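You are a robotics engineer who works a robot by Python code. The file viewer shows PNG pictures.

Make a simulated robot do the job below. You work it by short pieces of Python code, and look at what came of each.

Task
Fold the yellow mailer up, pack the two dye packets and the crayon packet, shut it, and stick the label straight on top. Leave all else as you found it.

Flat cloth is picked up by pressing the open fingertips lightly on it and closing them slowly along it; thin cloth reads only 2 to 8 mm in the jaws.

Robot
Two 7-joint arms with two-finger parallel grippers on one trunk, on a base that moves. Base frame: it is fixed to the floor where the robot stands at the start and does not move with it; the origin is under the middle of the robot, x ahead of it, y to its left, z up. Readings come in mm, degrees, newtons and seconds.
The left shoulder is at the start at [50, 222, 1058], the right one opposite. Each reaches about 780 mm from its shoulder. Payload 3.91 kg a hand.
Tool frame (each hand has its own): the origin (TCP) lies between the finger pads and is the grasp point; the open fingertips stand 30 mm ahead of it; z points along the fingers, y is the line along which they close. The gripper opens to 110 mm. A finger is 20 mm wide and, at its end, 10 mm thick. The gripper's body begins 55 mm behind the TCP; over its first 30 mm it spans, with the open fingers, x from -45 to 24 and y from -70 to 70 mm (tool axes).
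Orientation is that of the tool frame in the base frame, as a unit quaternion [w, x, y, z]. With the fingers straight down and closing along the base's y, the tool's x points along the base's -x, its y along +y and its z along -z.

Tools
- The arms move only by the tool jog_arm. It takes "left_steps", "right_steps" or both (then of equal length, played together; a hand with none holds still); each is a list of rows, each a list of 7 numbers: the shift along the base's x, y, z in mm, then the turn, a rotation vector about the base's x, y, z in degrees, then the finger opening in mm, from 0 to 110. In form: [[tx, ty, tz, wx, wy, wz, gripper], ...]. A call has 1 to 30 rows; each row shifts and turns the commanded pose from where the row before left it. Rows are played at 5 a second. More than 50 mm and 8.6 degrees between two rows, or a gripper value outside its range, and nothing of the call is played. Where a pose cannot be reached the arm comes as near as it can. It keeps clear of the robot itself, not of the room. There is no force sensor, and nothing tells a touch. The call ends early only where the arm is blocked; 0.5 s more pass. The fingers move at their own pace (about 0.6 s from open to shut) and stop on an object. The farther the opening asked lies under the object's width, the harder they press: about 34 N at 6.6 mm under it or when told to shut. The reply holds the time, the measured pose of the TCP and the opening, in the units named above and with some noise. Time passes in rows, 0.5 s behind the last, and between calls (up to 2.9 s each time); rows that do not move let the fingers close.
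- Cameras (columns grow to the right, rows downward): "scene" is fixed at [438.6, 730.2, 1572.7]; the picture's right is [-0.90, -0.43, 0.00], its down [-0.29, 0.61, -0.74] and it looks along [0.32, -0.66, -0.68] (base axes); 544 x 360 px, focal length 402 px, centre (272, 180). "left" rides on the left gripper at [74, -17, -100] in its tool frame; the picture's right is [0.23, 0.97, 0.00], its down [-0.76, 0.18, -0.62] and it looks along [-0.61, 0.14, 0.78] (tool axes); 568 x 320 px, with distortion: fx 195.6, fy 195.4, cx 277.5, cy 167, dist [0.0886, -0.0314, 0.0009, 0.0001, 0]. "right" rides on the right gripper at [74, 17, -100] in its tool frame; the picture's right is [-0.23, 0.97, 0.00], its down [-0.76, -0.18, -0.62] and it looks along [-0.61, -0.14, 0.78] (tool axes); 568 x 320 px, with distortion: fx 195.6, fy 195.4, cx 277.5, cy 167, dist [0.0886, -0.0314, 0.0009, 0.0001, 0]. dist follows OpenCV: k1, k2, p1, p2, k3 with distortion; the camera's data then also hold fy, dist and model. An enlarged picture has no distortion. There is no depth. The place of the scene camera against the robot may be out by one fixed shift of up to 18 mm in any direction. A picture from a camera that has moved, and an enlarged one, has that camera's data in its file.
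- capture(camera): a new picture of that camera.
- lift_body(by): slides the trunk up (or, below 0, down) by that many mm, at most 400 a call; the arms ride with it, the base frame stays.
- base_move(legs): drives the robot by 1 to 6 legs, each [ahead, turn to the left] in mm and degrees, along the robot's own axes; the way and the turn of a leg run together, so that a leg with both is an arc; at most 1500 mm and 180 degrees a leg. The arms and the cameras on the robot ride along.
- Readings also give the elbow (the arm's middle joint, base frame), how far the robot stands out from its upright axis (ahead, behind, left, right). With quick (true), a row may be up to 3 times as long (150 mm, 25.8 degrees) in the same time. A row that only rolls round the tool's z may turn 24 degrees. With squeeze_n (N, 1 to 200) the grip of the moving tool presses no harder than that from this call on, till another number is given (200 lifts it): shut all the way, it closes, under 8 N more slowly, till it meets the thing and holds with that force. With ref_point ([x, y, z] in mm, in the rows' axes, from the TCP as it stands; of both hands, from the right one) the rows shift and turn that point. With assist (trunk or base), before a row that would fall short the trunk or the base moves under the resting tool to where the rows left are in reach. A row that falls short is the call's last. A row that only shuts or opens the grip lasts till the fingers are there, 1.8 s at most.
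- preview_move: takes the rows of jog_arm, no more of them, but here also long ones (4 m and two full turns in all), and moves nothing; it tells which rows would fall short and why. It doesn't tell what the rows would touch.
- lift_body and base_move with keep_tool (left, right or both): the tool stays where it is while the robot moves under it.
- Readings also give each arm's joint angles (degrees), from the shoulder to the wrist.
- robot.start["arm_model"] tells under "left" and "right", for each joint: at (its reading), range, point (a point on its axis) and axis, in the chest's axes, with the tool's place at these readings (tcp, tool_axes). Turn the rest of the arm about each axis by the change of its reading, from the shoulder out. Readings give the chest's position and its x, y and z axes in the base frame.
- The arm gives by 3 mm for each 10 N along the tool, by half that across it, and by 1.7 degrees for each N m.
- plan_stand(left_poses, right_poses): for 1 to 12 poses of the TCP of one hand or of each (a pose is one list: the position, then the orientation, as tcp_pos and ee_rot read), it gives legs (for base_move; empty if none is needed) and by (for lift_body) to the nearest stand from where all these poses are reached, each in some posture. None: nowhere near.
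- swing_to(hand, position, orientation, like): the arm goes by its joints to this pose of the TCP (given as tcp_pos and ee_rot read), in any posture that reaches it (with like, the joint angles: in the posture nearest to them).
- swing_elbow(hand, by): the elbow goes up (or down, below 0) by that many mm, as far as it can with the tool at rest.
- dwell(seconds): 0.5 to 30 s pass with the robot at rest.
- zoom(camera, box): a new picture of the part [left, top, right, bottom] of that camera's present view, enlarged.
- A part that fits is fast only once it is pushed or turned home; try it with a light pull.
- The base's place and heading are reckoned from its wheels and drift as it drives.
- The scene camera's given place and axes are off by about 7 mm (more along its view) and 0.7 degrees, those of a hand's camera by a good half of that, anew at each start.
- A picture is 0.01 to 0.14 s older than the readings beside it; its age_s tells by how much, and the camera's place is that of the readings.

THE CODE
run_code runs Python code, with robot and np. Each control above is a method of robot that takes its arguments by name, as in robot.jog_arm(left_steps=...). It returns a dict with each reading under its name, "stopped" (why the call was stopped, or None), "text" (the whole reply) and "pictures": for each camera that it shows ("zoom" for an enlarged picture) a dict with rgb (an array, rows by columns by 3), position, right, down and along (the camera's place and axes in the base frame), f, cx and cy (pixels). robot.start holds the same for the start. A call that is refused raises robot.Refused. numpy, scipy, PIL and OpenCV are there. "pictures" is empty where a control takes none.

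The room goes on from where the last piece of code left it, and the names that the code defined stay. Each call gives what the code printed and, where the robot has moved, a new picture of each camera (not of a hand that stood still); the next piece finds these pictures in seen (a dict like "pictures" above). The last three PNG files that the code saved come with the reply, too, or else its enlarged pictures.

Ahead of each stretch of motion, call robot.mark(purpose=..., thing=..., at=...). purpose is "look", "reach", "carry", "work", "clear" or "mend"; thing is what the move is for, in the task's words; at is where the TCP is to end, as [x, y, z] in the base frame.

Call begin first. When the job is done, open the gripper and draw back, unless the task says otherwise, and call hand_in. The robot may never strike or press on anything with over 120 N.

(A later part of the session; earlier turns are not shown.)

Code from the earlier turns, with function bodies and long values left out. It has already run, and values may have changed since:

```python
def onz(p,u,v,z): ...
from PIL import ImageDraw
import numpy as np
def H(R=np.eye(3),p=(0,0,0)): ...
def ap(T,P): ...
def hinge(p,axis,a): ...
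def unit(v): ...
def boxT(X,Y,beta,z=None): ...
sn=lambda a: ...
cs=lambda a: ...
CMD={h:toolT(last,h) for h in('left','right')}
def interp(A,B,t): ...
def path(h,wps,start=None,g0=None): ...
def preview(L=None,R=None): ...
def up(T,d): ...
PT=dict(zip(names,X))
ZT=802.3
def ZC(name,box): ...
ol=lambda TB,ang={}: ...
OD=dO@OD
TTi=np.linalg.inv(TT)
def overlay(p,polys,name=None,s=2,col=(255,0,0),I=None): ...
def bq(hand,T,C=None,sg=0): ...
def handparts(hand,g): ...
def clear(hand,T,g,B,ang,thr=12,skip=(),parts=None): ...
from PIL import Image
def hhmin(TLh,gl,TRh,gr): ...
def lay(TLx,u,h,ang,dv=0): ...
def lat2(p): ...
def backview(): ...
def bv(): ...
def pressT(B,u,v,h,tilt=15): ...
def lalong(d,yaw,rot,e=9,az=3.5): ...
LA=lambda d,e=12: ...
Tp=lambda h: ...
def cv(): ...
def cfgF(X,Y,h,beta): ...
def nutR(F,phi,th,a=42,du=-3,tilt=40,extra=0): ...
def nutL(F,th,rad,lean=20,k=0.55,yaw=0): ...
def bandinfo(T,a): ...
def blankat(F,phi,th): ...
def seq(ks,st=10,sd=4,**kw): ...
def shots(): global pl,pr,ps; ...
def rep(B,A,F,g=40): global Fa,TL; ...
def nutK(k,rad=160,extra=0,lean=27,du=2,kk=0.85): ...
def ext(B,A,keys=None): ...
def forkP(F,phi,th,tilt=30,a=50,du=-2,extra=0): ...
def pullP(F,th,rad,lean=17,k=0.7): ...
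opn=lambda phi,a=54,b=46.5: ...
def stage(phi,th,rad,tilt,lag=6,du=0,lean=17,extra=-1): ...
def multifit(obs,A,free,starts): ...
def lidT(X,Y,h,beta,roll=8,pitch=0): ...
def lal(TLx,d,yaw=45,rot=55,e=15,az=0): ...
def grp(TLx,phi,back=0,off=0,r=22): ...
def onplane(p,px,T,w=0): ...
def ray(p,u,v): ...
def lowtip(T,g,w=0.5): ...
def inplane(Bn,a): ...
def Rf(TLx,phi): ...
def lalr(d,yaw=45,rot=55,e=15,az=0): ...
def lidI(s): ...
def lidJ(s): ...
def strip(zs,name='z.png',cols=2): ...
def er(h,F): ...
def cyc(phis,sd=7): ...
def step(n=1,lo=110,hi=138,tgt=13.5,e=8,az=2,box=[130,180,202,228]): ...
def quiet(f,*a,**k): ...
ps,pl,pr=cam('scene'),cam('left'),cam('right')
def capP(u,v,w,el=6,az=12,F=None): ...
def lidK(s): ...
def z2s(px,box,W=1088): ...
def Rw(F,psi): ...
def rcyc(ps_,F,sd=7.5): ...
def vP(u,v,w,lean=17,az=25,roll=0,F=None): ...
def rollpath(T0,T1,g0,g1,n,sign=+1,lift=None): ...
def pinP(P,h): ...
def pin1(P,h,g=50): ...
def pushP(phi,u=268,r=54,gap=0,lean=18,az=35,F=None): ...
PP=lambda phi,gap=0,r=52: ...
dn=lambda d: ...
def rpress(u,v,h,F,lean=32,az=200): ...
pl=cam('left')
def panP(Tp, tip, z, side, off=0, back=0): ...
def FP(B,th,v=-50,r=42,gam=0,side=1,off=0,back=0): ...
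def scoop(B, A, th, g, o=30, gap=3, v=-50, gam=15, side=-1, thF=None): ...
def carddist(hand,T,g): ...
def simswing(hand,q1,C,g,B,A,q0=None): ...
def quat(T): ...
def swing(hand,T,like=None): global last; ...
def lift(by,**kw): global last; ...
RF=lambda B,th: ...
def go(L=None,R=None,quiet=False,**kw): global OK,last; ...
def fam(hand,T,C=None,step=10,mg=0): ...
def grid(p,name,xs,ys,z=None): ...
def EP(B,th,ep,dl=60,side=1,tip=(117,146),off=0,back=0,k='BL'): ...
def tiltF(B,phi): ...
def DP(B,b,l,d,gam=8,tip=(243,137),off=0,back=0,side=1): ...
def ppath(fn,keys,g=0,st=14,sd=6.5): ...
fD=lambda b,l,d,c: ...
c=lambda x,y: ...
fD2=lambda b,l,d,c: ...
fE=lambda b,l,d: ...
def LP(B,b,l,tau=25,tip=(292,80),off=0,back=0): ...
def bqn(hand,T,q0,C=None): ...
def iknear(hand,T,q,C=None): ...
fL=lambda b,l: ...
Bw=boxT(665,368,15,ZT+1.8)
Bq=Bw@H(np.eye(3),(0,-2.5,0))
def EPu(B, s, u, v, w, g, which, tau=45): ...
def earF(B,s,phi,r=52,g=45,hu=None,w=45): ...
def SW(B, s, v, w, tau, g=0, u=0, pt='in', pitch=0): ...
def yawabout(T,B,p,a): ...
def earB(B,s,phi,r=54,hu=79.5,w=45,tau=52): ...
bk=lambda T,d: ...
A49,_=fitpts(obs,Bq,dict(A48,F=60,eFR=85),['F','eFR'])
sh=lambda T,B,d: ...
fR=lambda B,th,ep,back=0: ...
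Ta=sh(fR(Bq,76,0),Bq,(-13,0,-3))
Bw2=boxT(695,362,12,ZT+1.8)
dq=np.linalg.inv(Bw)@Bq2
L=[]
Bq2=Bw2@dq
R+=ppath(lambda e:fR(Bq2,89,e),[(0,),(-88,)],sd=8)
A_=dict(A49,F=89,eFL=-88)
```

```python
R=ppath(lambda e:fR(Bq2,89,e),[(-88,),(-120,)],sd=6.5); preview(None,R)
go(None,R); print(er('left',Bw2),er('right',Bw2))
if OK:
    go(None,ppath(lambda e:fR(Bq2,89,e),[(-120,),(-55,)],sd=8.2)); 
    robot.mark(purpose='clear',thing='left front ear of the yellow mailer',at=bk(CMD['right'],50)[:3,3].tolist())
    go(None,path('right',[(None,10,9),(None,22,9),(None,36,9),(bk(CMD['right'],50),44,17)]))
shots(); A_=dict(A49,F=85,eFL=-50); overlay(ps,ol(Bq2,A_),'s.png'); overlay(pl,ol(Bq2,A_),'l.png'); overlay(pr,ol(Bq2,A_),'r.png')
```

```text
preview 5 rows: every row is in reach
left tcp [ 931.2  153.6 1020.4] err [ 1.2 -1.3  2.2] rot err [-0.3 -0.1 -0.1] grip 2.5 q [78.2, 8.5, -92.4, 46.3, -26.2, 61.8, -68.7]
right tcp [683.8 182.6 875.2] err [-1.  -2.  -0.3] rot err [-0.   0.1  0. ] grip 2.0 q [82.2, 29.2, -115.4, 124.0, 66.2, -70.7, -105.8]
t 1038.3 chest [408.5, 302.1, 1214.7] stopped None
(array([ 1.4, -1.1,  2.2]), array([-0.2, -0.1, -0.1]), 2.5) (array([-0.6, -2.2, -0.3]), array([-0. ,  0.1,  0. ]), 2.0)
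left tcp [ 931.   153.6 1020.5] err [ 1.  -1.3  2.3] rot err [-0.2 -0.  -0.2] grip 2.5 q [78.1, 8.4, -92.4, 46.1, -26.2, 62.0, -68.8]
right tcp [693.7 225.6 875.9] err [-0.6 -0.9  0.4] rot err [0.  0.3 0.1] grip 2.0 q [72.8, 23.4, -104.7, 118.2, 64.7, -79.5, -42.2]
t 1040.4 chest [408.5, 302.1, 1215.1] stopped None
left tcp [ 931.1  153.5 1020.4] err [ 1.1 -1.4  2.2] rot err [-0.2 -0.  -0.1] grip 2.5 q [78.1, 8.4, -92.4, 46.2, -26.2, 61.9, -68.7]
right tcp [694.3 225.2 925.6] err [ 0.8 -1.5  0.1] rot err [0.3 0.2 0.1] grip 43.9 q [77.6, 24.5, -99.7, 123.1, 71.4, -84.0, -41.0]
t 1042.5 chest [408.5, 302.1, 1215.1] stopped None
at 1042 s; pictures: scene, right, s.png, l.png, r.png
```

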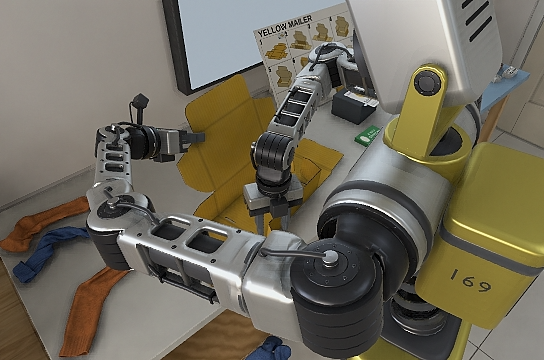

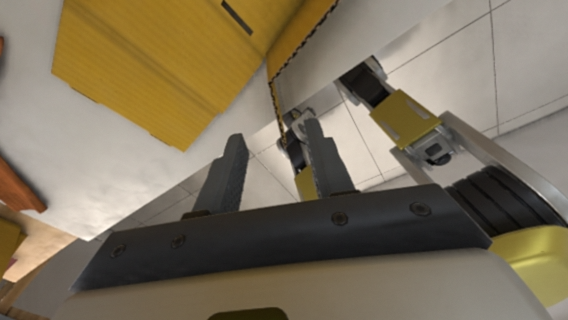

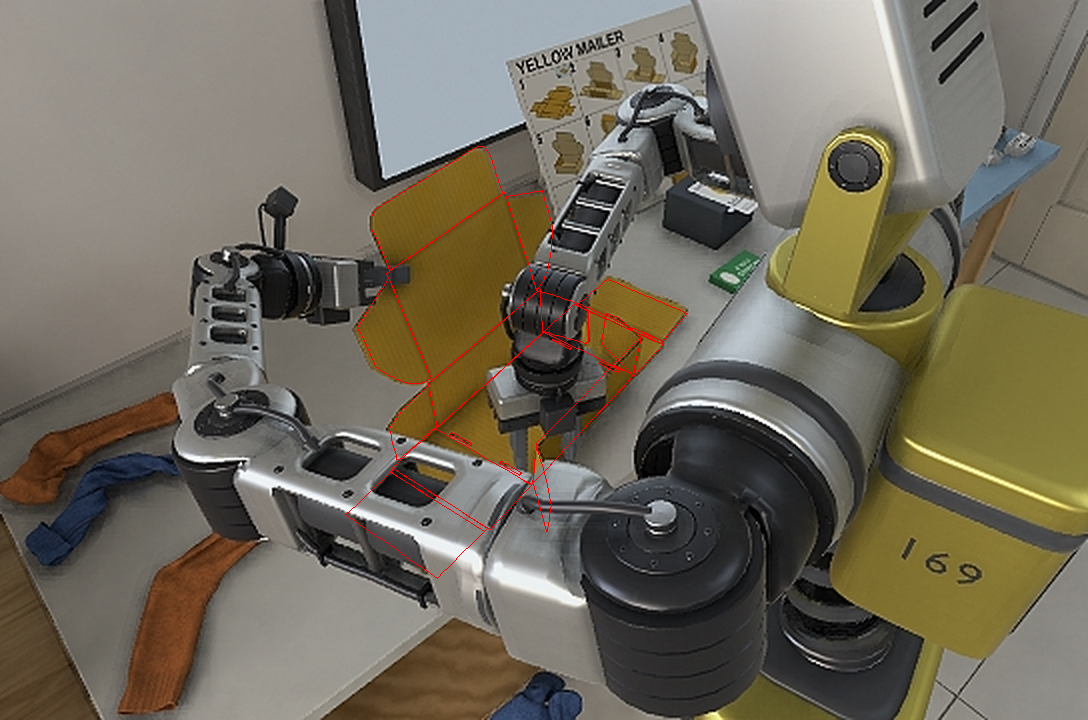

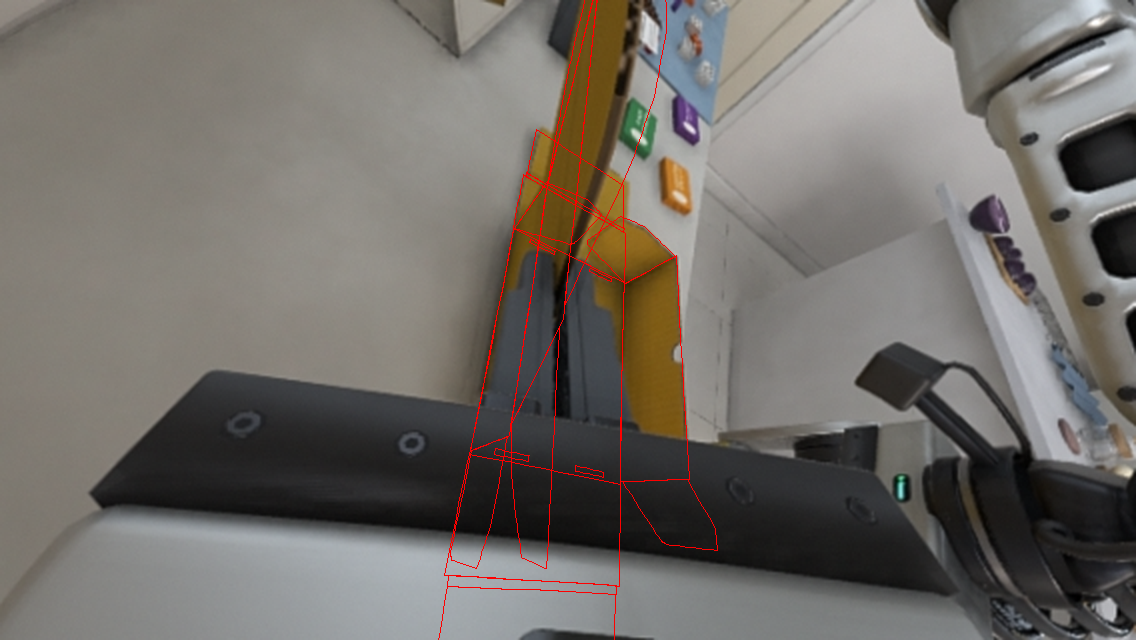

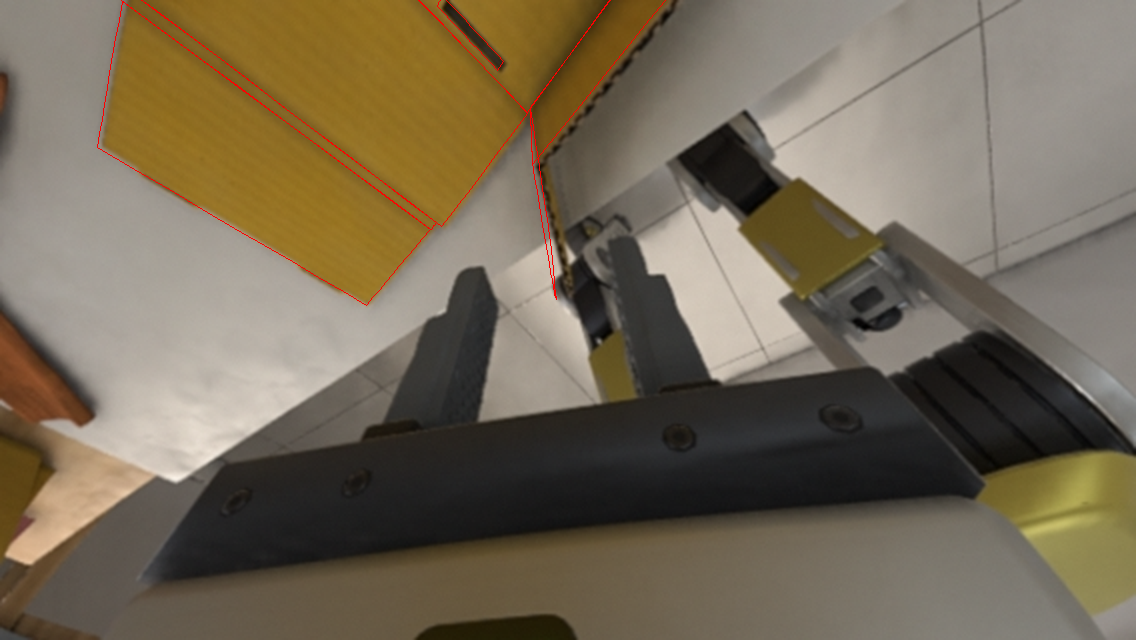

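```python
from scipy.optimize import minimize
def fing2d(T,B,s,g):
    Ti=np.linalg.inv(B)@T; out=[]
    for k in(1,-1):
        P=np.array([[0,k*g/2,30],[0,k*(g/2+10),30],[0,k*(g/2+10),3],[0,k*(g/2+15),3],[0,k*(g/2+15),-55],[0,k*g/2,-55]],float); q=ap(Ti,P); out.append(np.stack([s*q[:,1],q[:,2]],1))
    q=ap(Ti,np.array([[0,70,-55],[0,70,-110],[0,-70,-110],[0,-70,-55.]])); out.append(np.stack([s*q[:,1],q[:,2]],1))
    return out
def wall2d(x):
    p=[np.array([117.5,0.])]; a=0
    for l,d in zip((79.5,6,81),x): a+=d; p.append(p[-1]+l*np.array([cs(a),sn(a)]))
    return np.array(p)
def sdpoly(Q,P):
    d=np.full(len(Q),1e9); ins=np.zeros(len(Q),bool)
    for i in range(len(P)):
        a,b=P[i],P[(i+1)%len(P)]; e_=b-a; t=np.clip((Q-a)@e_/(e_@e_),0,1); d=np.minimum(d,np.linalg.norm(Q-a-t[:,None]*e_,axis=1))
        c=((a[1]>Q[:,1])!=(b[1]>Q[:,1]))&(Q[:,0]<(b[0]-a[0])*(Q[:,1]-a[1])/(b[1]-a[1]+1e-12)+a[0]); ins^=c
    return np.where(ins,-d,d)
def simroll(rows,B,s,ks=1.,y=70,x0=(0,0,0),sub=6,name=None):
    x=np.array(x0,float); r0=x.copy(); K=np.array([1,ks,ks]); res=[]
    I=Image.new('RGB',(1000,640),'white'); dr=ImageDraw.Draw(I); px=lambda P:[(float((q[0]-10)*3),float(620-q[1]*3)) for q in P]
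    for j in range(1,len(rows)):
        for t in np.linspace(0,1,sub+1)[1:]:
            F=fing2d(interp(rows[j-1][0],rows[j][0],t),B,s,rows[j-1][1]*(1-t)+rows[j][1]*t)
            def E(z):
                p=wall2d(z); Q=np.concatenate([np.linspace(p[0],p[1],70),np.linspace(p[2],p[3],70)])
                e_=0.5*(K*(z-r0)**2).sum()+300*max(0,z[0]-90.5)**2+300*max(0,-z[0])**2+3*((z-x)**2).sum()*0.02
                for P in F: e_+=1500*(np.maximum(0,1.25-sdpoly(Q,P)).max()**2)
                e_+=1500*max(0,p[3][0]-112)**2*(z[1]+z[2]>150)
                return e_
            x=minimize(E,x,method='Nelder-Mead',options=dict(xatol=.05,fatol=.05,initial_simplex=np.vstack([x,x+np.eye(3)*0.8]))).x
            r0=np.clip(r0,x-y,x+y)
        res.append(x.round())
        if j%3==0 or j==len(rows)-1:
            dr.line(px(wall2d(x)),fill=(200,150,0),width=3)
            for P in F[:2]: dr.line(px(np.vstack([P[:2],P[[-2,-1,0]]])),fill=(0,0,200))
    if name: I.save(name)
    return np.array(res)
def SWo(B,s,w,tau,g,v=119.3,u=0): return SW(B,s,v,w,tau,g,u,'outpad')
def rollrows(B,s,u=-15,u0=-30):
    K1=[(271,17,45,0,u0),(256,60,48,0,u0),(218,94,55,6,u0),(165,104,60,35,u),(120,106,60,48,u),(91,104,60,48,u)]
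    out=[(SW(B,s,*K1[0]),0)]
    for a,b in zip(K1[:-1],K1[1:]):
        n=int(np.ceil(np.hypot(a[0]-b[0],a[1]-b[1])/13))
        for k in range(1,n+1):
            p=np.array(a)+(np.array(b)-np.array(a))*k/n; out.append((SW(B,s,*p),p[3]))
    K2=[(53.8,60,48),(52,50,50),(48,35,46),(40,18,36),(30,6,24),(24,0,12)]
    n1=len(out)
    for a,b in zip(K2[:-1],K2[1:]):
        for k in range(1,4):
            p=np.array(a)+(np.array(b)-np.array(a))*k/3; out.append((SWo(B,s,*p,u=u),p[2]))
    return out,n1
rows,n1=rollrows(Bq2,-1)
for ks in(1.,0.4,2.5):
    res=simroll(rows,Bq2,-1,ks,x0=(9,0,0),name='s.png' if ks==1 else None); print(ks,n1,[(int(a),int(b+c)) for a,b,c in res])
```

```text
1.0 21 [(12, 4), (15, 6), (17, 9), (20, 12), (23, 13), (27, 15), (31, 19), (34, 23), (38, 26), (43, 25), (47, 28), (50, 34), (55, 38), (60, 40), (66, 42), (73, 42), (79, 41), (87, 33), (91, 42), (90, 61), (90, 67), (91, 72), (90, 79), (90, 90), (90, 99), (89, 108), (89, 120), (89, 130), (89, 140), (89, 149), (89, 156), (89, 162), (89, 166), (89, 171), (90, 176)]
0.4 21 [(11, 6), (13, 10), (14, 14), (16, 19), (19, 22), (21, 28), (24, 34), (26, 40), (27, 48), (29, 55), (30, 63), (33, 70), (31, 82), (21, 101), (13, 118), (8, 129), (3, 138), (5, 143), (6, 148), (10, 150), (10, 150), (9, 150), (9, 150), (8, 150), (9, 150), (9, 150), (11, 150), (14, 150), (14, 149), (14, 149), (14, 149), (15, 149), (15, 149), (16, 149), (17, 149)]
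2.5 21 [(13, 2), (16, 4), (20, 4), (23, 6), (26, 7), (30, 8), (34, 11), (39, 11), (44, 10), (48, 11), (52, 11), (57, 13), (63, 12), (68, 12), (74, 14), (80, 13), (87, 12), (91, 18), (91, 41), (91, 61), (91, 67), (91, 72), (90, 77), (90, 88), (90, 98), (90, 107), (90, 120), (89, 131), (89, 139), (89, 148), (89, 155), (89, 162), (89, 167), (89, 172), (90, 176)]
at 1042 s; pictures: s.png
```

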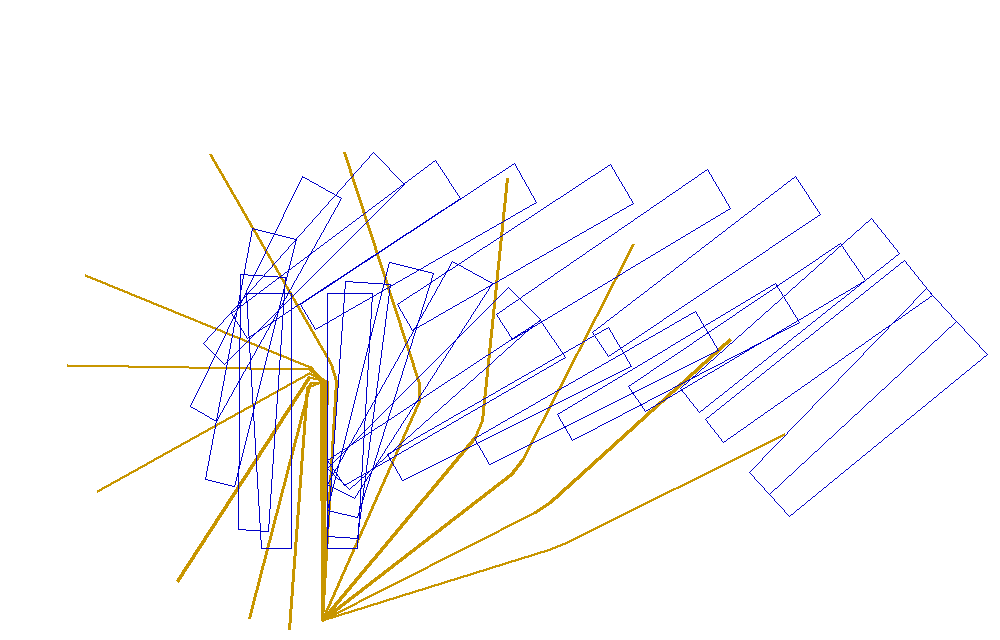

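```python
def rollrows(B,s,u=-15,u0=-30):
    K1=[(266,17,45,0,u0),(240,46,52,0,u0),(195,60,58,8,u0),(155,66,60,25,u),(130,74,60,40,u),(118,92,60,48,u),(106,101,60,48,u),(91,104,60,48,u)]
    out=[(SW(B,s,*K1[0]),0)]
    for a,b in zip(K1[:-1],K1[1:]):
        n=int(np.ceil(np.hypot(a[0]-b[0],a[1]-b[1])/13))
        for k in range(1,n+1):
            p=np.array(a)+(np.array(b)-np.array(a))*k/n; out.append((SW(B,s,*p),p[3]))
    K2=[(53.8,60,48),(52,50,50),(48,35,46),(40,18,36),(30,6,24),(24,0,12)]
    n1=len(out)
    for a,b in zip(K2[:-1],K2[1:]):
        for k in range(1,4):
            p=np.array(a)+(np.array(b)-np.array(a))*k/3; out.append((SWo(B,s,*p,u=u),p[2]))
    return out,n1
rows,n1=rollrows(Bq2,-1)
for ks in(1.,0.4,0.25):
    res=simroll(rows,Bq2,-1,ks,x0=(9,0,0),name='s.png' if ks==0.4 else None); print(ks,n1,[(int(a),int(b+c)) for a,b,c in res])
A50=dict(A49,F=84,eFL=-55,eFR=90,eBR=90)
for (T,g) in rows[::3]+rows[-1:]: print(bq('right',T,None,-1),clear('right',T,g,Bq2,A50,14,skip=('oR','iR','sR','eFR','eBR')),round(hhmin(CMD['left'],3,T,g)),round(carddist('right',T,g)))
```

```text
1.0 21 [(6, 20), (3, 34), (20, 12), (23, 14), (26, 15), (30, 13), (37, 10), (42, 8), (48, 3), (54, 0), (61, 0), (68, 0), (75, 0), (81, 0), (85, 1), (89, 14), (91, 22), (91, 33), (91, 51), (90, 61), (90, 67), (91, 73), (90, 80), (90, 90), (89, 99), (89, 108), (89, 120), (89, 130), (89, 140), (89, 148), (89, 156), (89, 162), (89, 166), (89, 171), (90, 176)]
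0.4 21 [(6, 19), (3, 34), (16, 20), (19, 23), (22, 24), (28, 21), (34, 25), (41, 18), (48, 7), (54, 0), (61, -1), (68, -1), (75, 0), (81, 0), (85, 0), (86, 34), (89, 31), (72, 87), (80, 78), (89, 66), (89, 70), (89, 75), (89, 81), (89, 90), (89, 99), (89, 107), (89, 120), (89, 131), (89, 140), (89, 149), (89, 156), (89, 162), (89, 167), (89, 172), (90, 176)]
0.25 21 [(6, 19), (3, 35), (14, 23), (16, 27), (21, 28), (24, 36), (32, 36), (39, 31), (48, 12), (54, 2), (61, 0), (68, 0), (75, 0), (81, 0), (85, 1), (86, 34), (87, 42), (72, 88), (80, 79), (89, 66), (89, 69), (89, 75), (89, 80), (89, 90), (89, 99), (89, 107), (89, 120), (89, 131), (89, 140), (89, 148), (89, 156), (89, 161), (89, 166), (89, 172), (90, 177)]
(25, [37, 71, -69, 52, 139, -79, -37]) [('f+', 'table', 12), ('f-', 'table', 5)] 389 135
(29, [22, 70, -45, 57, 134, -85, -32]) [] 371 147
(28, [17, 69, -40, 62, 136, -84, -29]) [] 347 155
(27, [17, 67, -39, 65, 136, -82, -27]) [] 321 156
(28, [17, 65, -39, 68, 135, -79, -24]) [] 293 156
(30, [14, 66, -35, 74, 134, -77, -20]) [] 269 164
(32, [11, 66, -30, 80, 132, -75, -15]) [] 247 176
(29, [20, 71, -44, 86, 135, -67, -14]) [] 232 186
(26, [70, 77, -104, 94, 137, -52, -10]) [] 215 199
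(41, [71, 76, -100, 103, 110, -51, 16]) [] 191 212
(24, [90, 69, -122, 108, 92, -50, 38]) [] 175 223
(30, [85, 65, -116, 109, 79, -58, 50]) [] 167 229
(32, [82, 63, -114, 109, 75, -62, 54]) [] 167 230
at 1042 s; pictures: s.png
```

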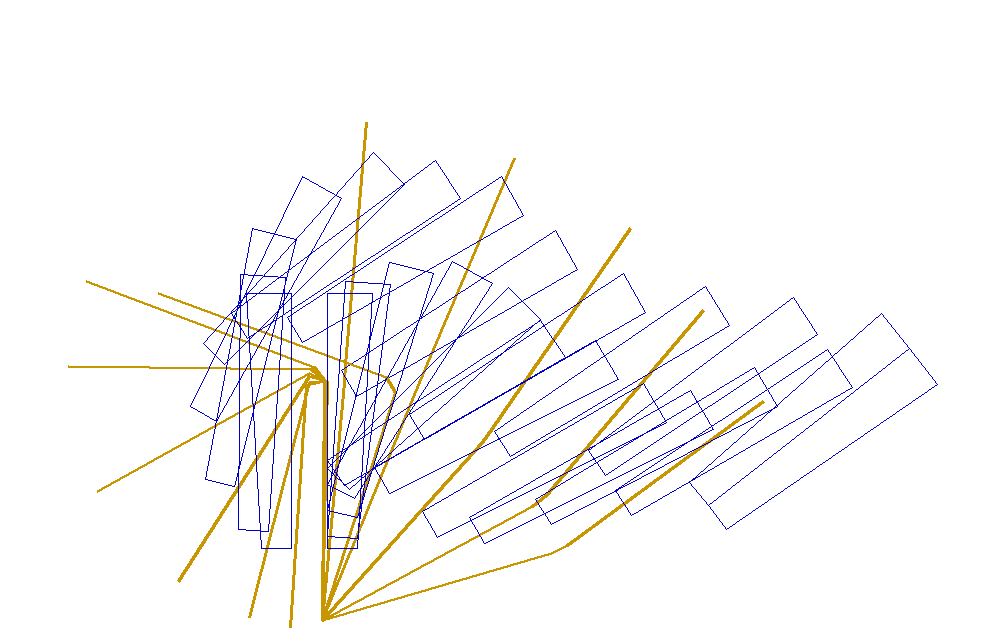

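```python
rollB=lambda B,r: B@hinge((0,117.5,0),(1,0,0),-r)
print(ap(np.linalg.inv(Bq2)@rollB(Bq2,8),np.array([0,-117.5,0])))
LH=lambda r: rollB(Bq2,r)@np.linalg.inv(Bq2)@up(LP(Bw2,87,-17,25),-3.5+r/8*1.0)
Tpre=SW(Bq2,-1,298,24,42,0,-30)
Tm=interp(CMD['right'],Tpre,0.5); Tm[:3,3]=ap(Bq2,np.array([-70,-90,150.]))
Tn=interp(CMD['right'],Tpre,0.9); Tn[:3,3]=ap(Bq2,np.array([-40,-300,110.]))
R=path('right',[(Tm,10,35,8),(Tn,0,35,8),(Tpre,0,20,8)])
L=[(LH(0),0)]*(len(R)-8)+[(LH(r),0) for r in np.linspace(1,8,8)]
for T,g in R: print(clear('right',T,g,Bq2,dict(A49,F=84,eFL=-55),16),round(hhmin(CMD['left'],3,T,g)),end=' ')
print(len(R)); preview(L,R); print(clear('right',Tpre,0,rollB(Bq2,8),A50,25))
```

```text
[   0.  -115.2   32.7]
[] 107 [] 111 [] 120 [] 123 [] 132 [] 135 [] 137 [] 148 [] 166 [] 190 [] 221 [] 253 [] 277 [] 294 [] 309 [] 328 [] 350 [] 375 [] 382 [] 391 [] 401 [('f-', 'table', 12)] 412 22
preview 22 rows: every row is in reach
[('f+', 'table', 19), ('f-', 'table', 12)]
at 1042 s; pictures: scene
```

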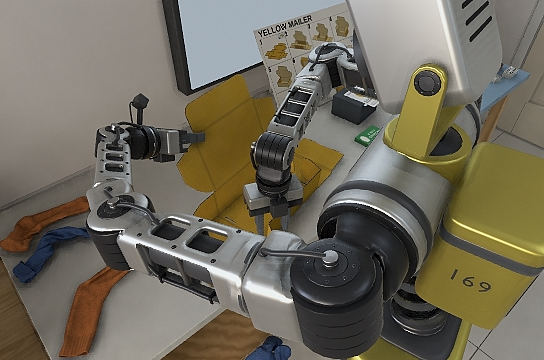

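```python
for px in((717,249),(663,228)): print(ap(TTi,onz(ps,px[0]/2,px[1]/2,ZT)).round())
for px in((722,214),(667,195)): print(ap(TTi,onz(ps,px[0]/2,px[1]/2,874)).round())
print({k:ap(TTi@OD,PT[k]).round().tolist() for k in PT if k[0] in 'ogpl'})
for T in(Tpre,rows[0][0],R[-3][0]):
  for n_,Q in handparts('right',0).items():
    q=ap(TTi@T,Q); low=q[q[:,2]<ZT+90]
    if len(low): print(n_,low.min(0).round(),low.max(0).round())
  print()
```

```text
[761. -95. 803.]
[863. -75. 803.]
[759. -89. 875.]
[855. -66. 875.]
{'oA': [580.0, -57.0, 817.0], 'oB': [557.0, 24.0, 817.0], 'oC': [607.0, 37.0, 817.0], 'oD': [628.0, -44.0, 817.0], 'gA': [660.0, -114.0, 817.0], 'gB': [655.0, -19.0, 817.0], 'gC': [709.0, -16.0, 817.0], 'gD': [714.0, -111.0, 817.0], 'pA': [583.0, -246.0, 817.0], 'pB': [565.0, -163.0, 817.0], 'pC': [615.0, -152.0, 817.0], 'pD': [633.0, -235.0, 817.0], 'lL': [724.0, -116.0, 878.0], 'lR': [734.0, -191.0, 879.0]}
f+ [717.  -3. 821.] [750.  64. 891.]
f- [718. -14. 815.] [752.  56. 885.]
body [716. -77. 838.] [799.  12. 891.]
hous [715. -85. 870.] [800. -33. 889.]

f+ [710.  25. 814.] [744.  95. 885.]
f- [712.  15. 807.] [746.  88. 874.]
body [707. -47. 825.] [793.  53. 891.]
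hous [706. -74. 856.] [798.   7. 892.]

f+ [707.  33. 856.] [737.  75. 892.]
f- [710.  13. 849.] [743.  68. 892.]
body [725. -61. 873.] [800.  -7. 892.]
at 1042 s; pictures: none, as the robot has not moved
```

```python
def prdist(hand,T,g):
    Q=ap(TTi@T,np.concatenate(list(handparts(hand,g).values())))
    o=np.array([760,-90.]); ex=unit(np.array([100,21.])); ey=np.array([ex[1],-ex[0]]); a=(Q[:,:2]-o)@ex; b=(Q[:,:2]-o)@ey
    d=np.stack([np.maximum(np.maximum(-40-a,a-110),0),np.maximum(np.maximum(-b,b-125),0),np.maximum(Q[:,2]-879,0)],1); return round(float(np.linalg.norm(d,axis=1).min()))
Tpre=SW(Bq2,-1,292,20,28,0,-40)
Tm=interp(CMD['right'],Tpre,0.5); Tm[:3,3]=ap(Bq2,np.array([-70,-90,150.]))
Tn=interp(CMD['right'],Tpre,0.9); Tn[:3,3]=ap(Bq2,np.array([-45,-300,115.]))
R=path('right',[(Tm,10,35,8),(Tn,0,35,8),(Tpre,0,20,8)])
L=[(LH(0),0)]*(len(R)-8)+[(LH(r),0) for r in np.linspace(1,8,8)]
print([prdist('right',T,g) for T,g in R],[prdist('right',T,g) for T,g in rows[:6]], clear('right',Tpre,0,rollB(Bq2,8),A50,25))
print([clear('right',T,g,Bq2,dict(A49,F=84,eFL=-55),16) for T,g in R]); preview(L,R)
if min(prdist('right',T,g) for T,g in R)>22:
    robot.mark(purpose='reach',thing='right side wall of the yellow mailer',at=Tpre[:3,3].tolist())
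    go(L,R); print(er('left',Bw2))
    shots(); A_=dict(A49,F=84,eFL=-55,oR=-6,oL=8); B_=rollB(Bq2,8); overlay(ps,ol(B_,A_),'s.png'); overlay(pl,ol(B_,A_),'l.png'); overlay(pr,ol(B_,A_),'r.png')
```

```text
[497, 469, 442, 417, 394, 372, 352, 330, 309, 290, 267, 246, 226, 195, 164, 136, 109, 84, 70, 59, 47, 38] [28, 34, 41, 48, 55, 58] [('f+', 'table', 17), ('f-', 'table', 12)]
[[], [], [], [], [], [], [], [], [], [], [], [], [], [], [], [], [], [], [], [], [], [('f-', 'table', 12)]]
preview 22 rows: every row is in reach
left tcp [ 936.2  182.7 1022.6] err [ 0.8 -1.9  4.4] rot err [0.1 0.3 0.2] grip 2.5 q [74.0, 12.6, -87.5, 46.6, -22.8, 65.3, -74.7]
right tcp [ 683.7 -232.2  846.5] err [ 0.6 -0.5  1.6] rot err [ 0.2 -0.2  0.2] grip 0.0 q [64.9, 81.0, -102.8, 70.1, 131.9, -62.8, -27.4]
t 1047.4 chest [408.2, 301.9, 1214.6] stopped None
(array([ 1.2, -1.7,  4.4]), array([0. , 0.4, 0.2]), 2.5)
at 1047 s; pictures: scene, right, left, s.png, l.png, r.png
```

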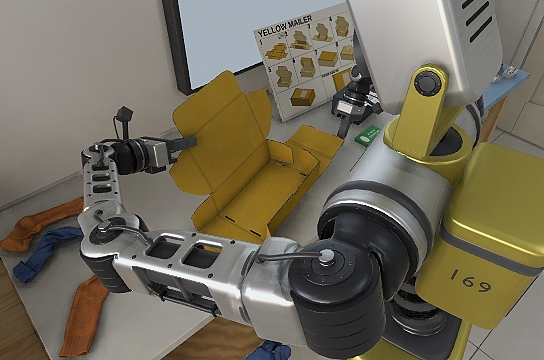

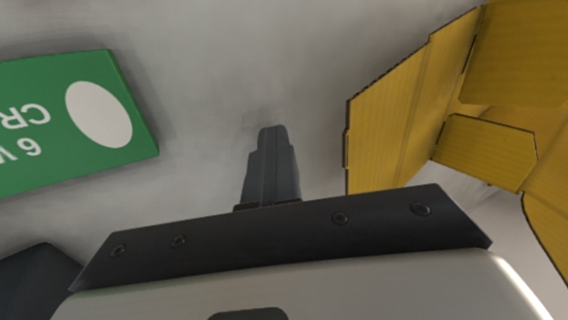

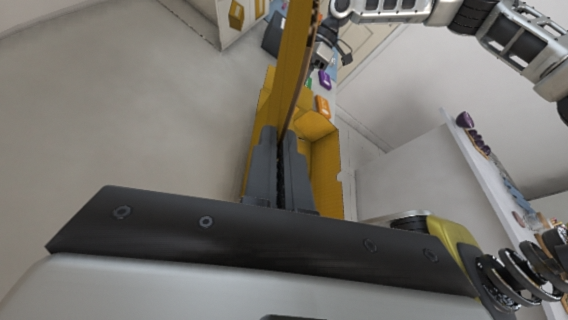

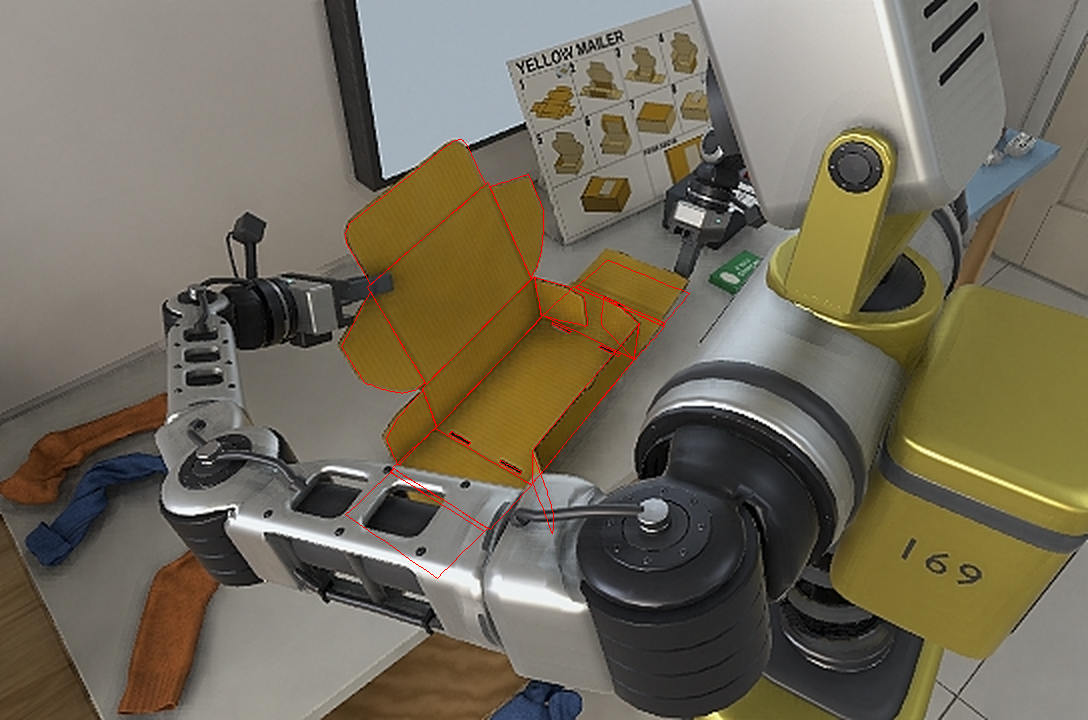

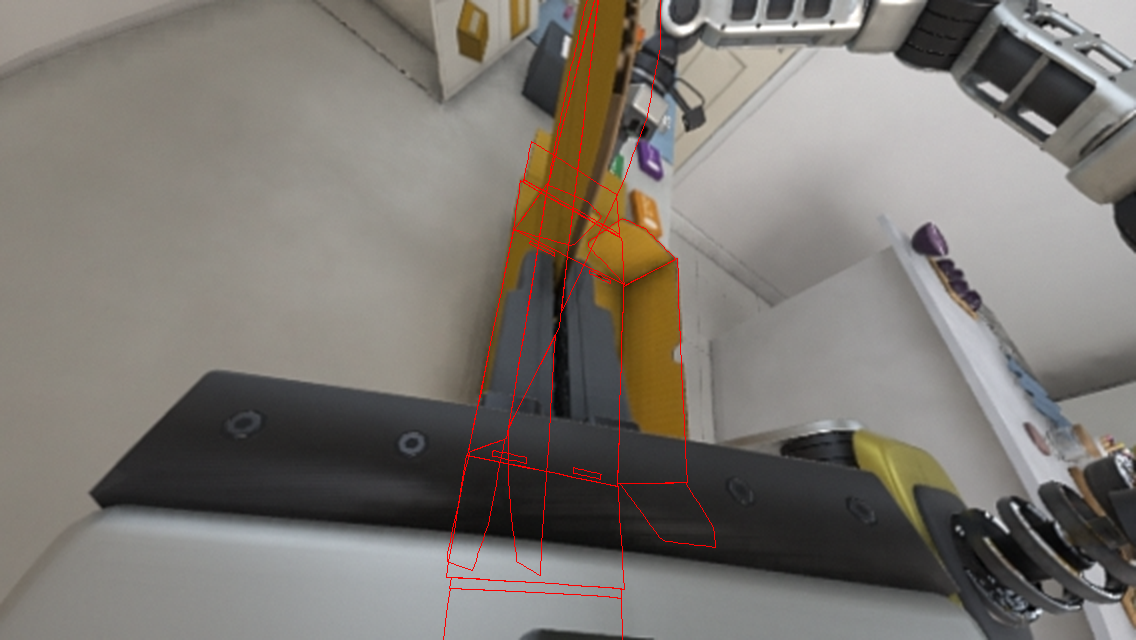

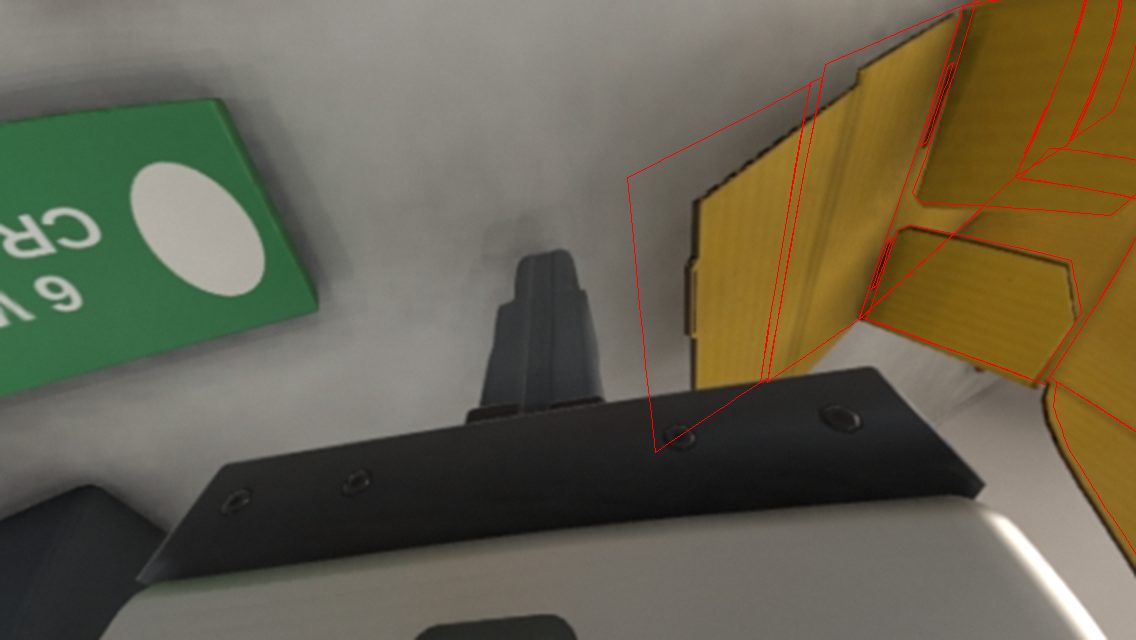

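```python
def kpath(B,s,K1,st=13,sd=6):
    out=[]
    for a,b in zip(K1[:-1],K1[1:]):
        n=int(np.ceil(max(np.hypot(a[0]-b[0],a[1]-b[1])/st,abs(a[2]-b[2])/sd)))
        for k in range(1,n+1):
            p=np.array(a)+(np.array(b)-np.array(a))*k/n; out.append((SW(B,s,*p),p[3]))
    return out
K1=[(292,20,28,0,-40),(258,26,38,0,-38),(235,46,50,0,-32),(195,60,58,8,-28),(155,66,60,25,-20),(130,74,60,40,-20),(118,92,60,48,-20),(106,101,60,48,-20),(91,104,60,48,-20)]
R=kpath(Bq2,-1,K1)
L=[(LH(8),0)]*4+[(LH(r),0) for r in np.linspace(6.5,0,6)]
print(len(R),[prdist('right',T,g) for T,g in R[:8]]); preview(L,R)
robot.mark(purpose='work',thing='right side wall of the yellow mailer',at=R[-1][0][:3,3].tolist())
go(L,R); print(er('left',Bw2),er('right',Bw2))
shots(); A_=dict(A50,oR=90,iR=65); zs=ZC('scene',[240,110,360,230]); overlay(zs,ol(Bq2,A_),'s.png'); overlay(ZC('left',[250,50,390,190]),ol(Bq2,A_),'l.png'); overlay(pr,ol(Bq2,A_),'r.png')
```

```text
23 [44, 53, 59, 57, 57, 57, 62, 63]
preview 23 rows: every row is in reach
left tcp [ 932.8  161.4 1020.4] err [2.8 6.5 2.2] rot err [ 0.  -0.6 -1.3] grip 3.5 q [77.9, 8.4, -91.7, 44.6, -27.2, 64.3, -69.9]
right tcp [732.7 -63.8 892.4] err [-2.5 -6.5 -0.3] rot err [-0.2  0.1 -0.2] grip 46.9 q [45.6, 75.8, -80.5, 83.2, 152.5, -63.9, -26.3]
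t 1052.3 chest [409.8, 300.9, 1216.4] stopped None
(array([1.6, 6.9, 2.2]), array([ 0.1, -0.6, -1.3]), 3.5) (array([-1.3, -6.8, -0.3]), array([-0.2,  0.1, -0.2]), 46.9)
at 1053 s; pictures: scene, right, left, s.png, l.png, r.png
```

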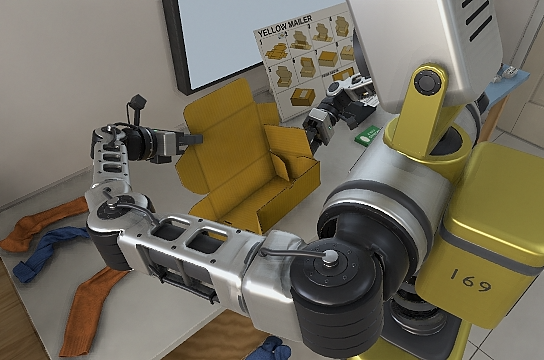

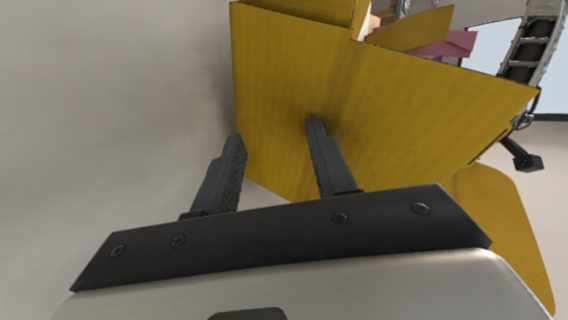

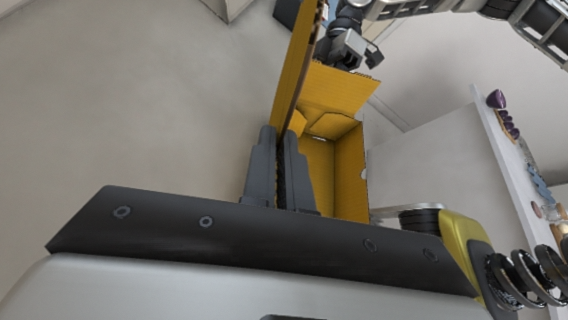

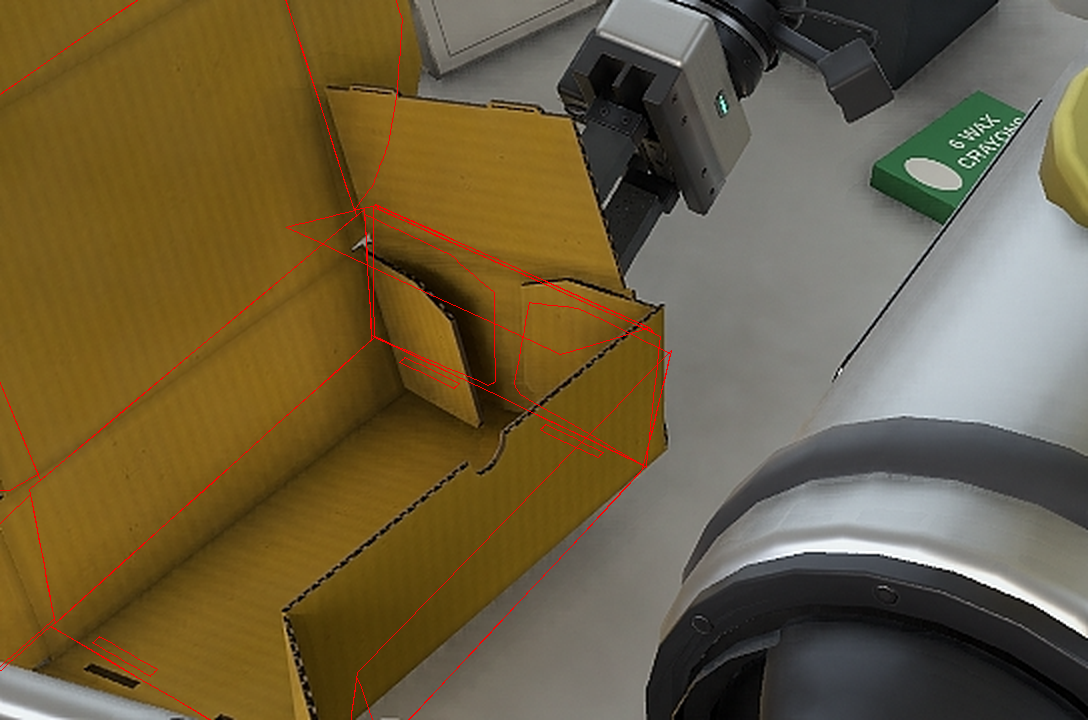

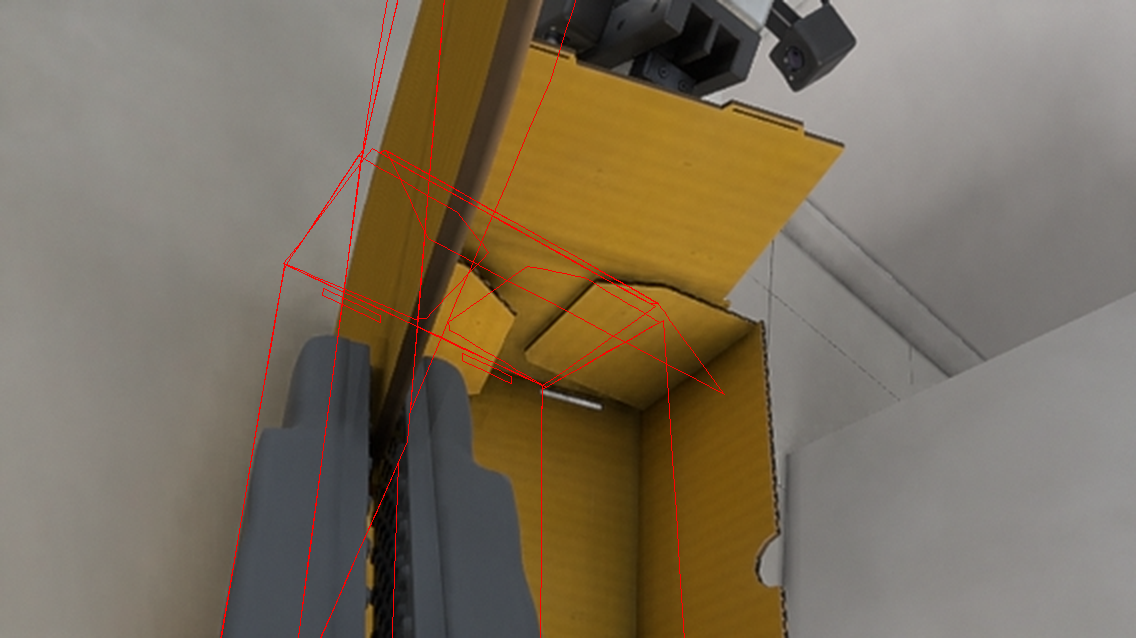

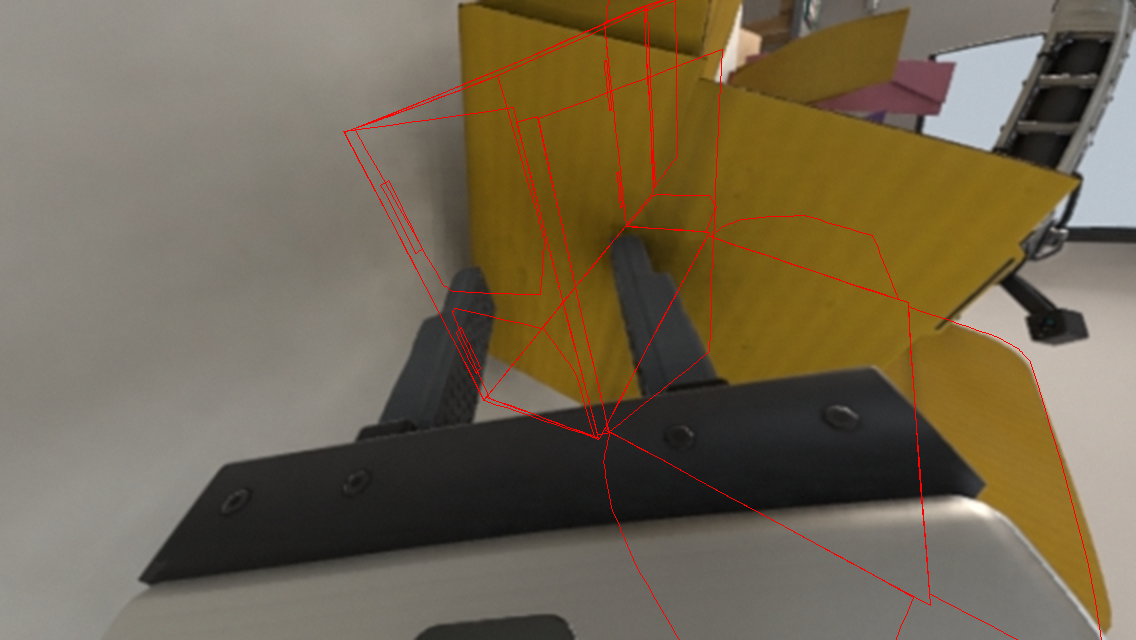

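```python
pj=(ps,pl,pr)
robot.mark(purpose='mend',thing='right side wall of the yellow mailer',at=SW(Bq2,-1,134,66,60,40,-20)[:3,3].tolist())
R=kpath(Bq2,-1,[(91,104,60,48,-20),(112,96,60,48,-20),(124,80,60,44,-20),(136,66,60,36,-20)],st=9)
go(None,R); print(er('left',Bw2),er('right',Bw2))
shots(); A_=dict(A50,oR=75,iR=0); zs=ZC('scene',[220,100,360,260]); overlay(zs,ol(Bq2,A_),'s.png'); overlay(ZC('left',[250,50,390,190]),ol(Bq2,A_),'l.png'); overlay(pr,ol(Bq2,A_),'r.png')
```

```text
left tcp [ 929.3  156.2 1019.9] err [-0.7  1.3  1.7] rot err [-0.5  0.6 -0.2] grip 2.8 q [77.4, 8.7, -91.6, 46.4, -26.7, 62.2, -68.5]
right tcp [726.5 -99.2 861.4] err [-1.2 -0.6  1.5] rot err [ 0.  -0.3  0.2] grip 36.1 q [42.0, 71.6, -79.7, 70.5, 154.5, -70.7, -34.2]
t 1055.1 chest [409.7, 301.0, 1216.3] stopped None
(array([-0.9,  1.1,  1.7]), array([-0.6,  0.5, -0.2]), 2.8) (array([-1. , -0.8,  1.5]), array([ 0.1, -0.3,  0.2]), 36.1)
at 1055 s; pictures: scene, right, left, s.png, l.png, r.png
```

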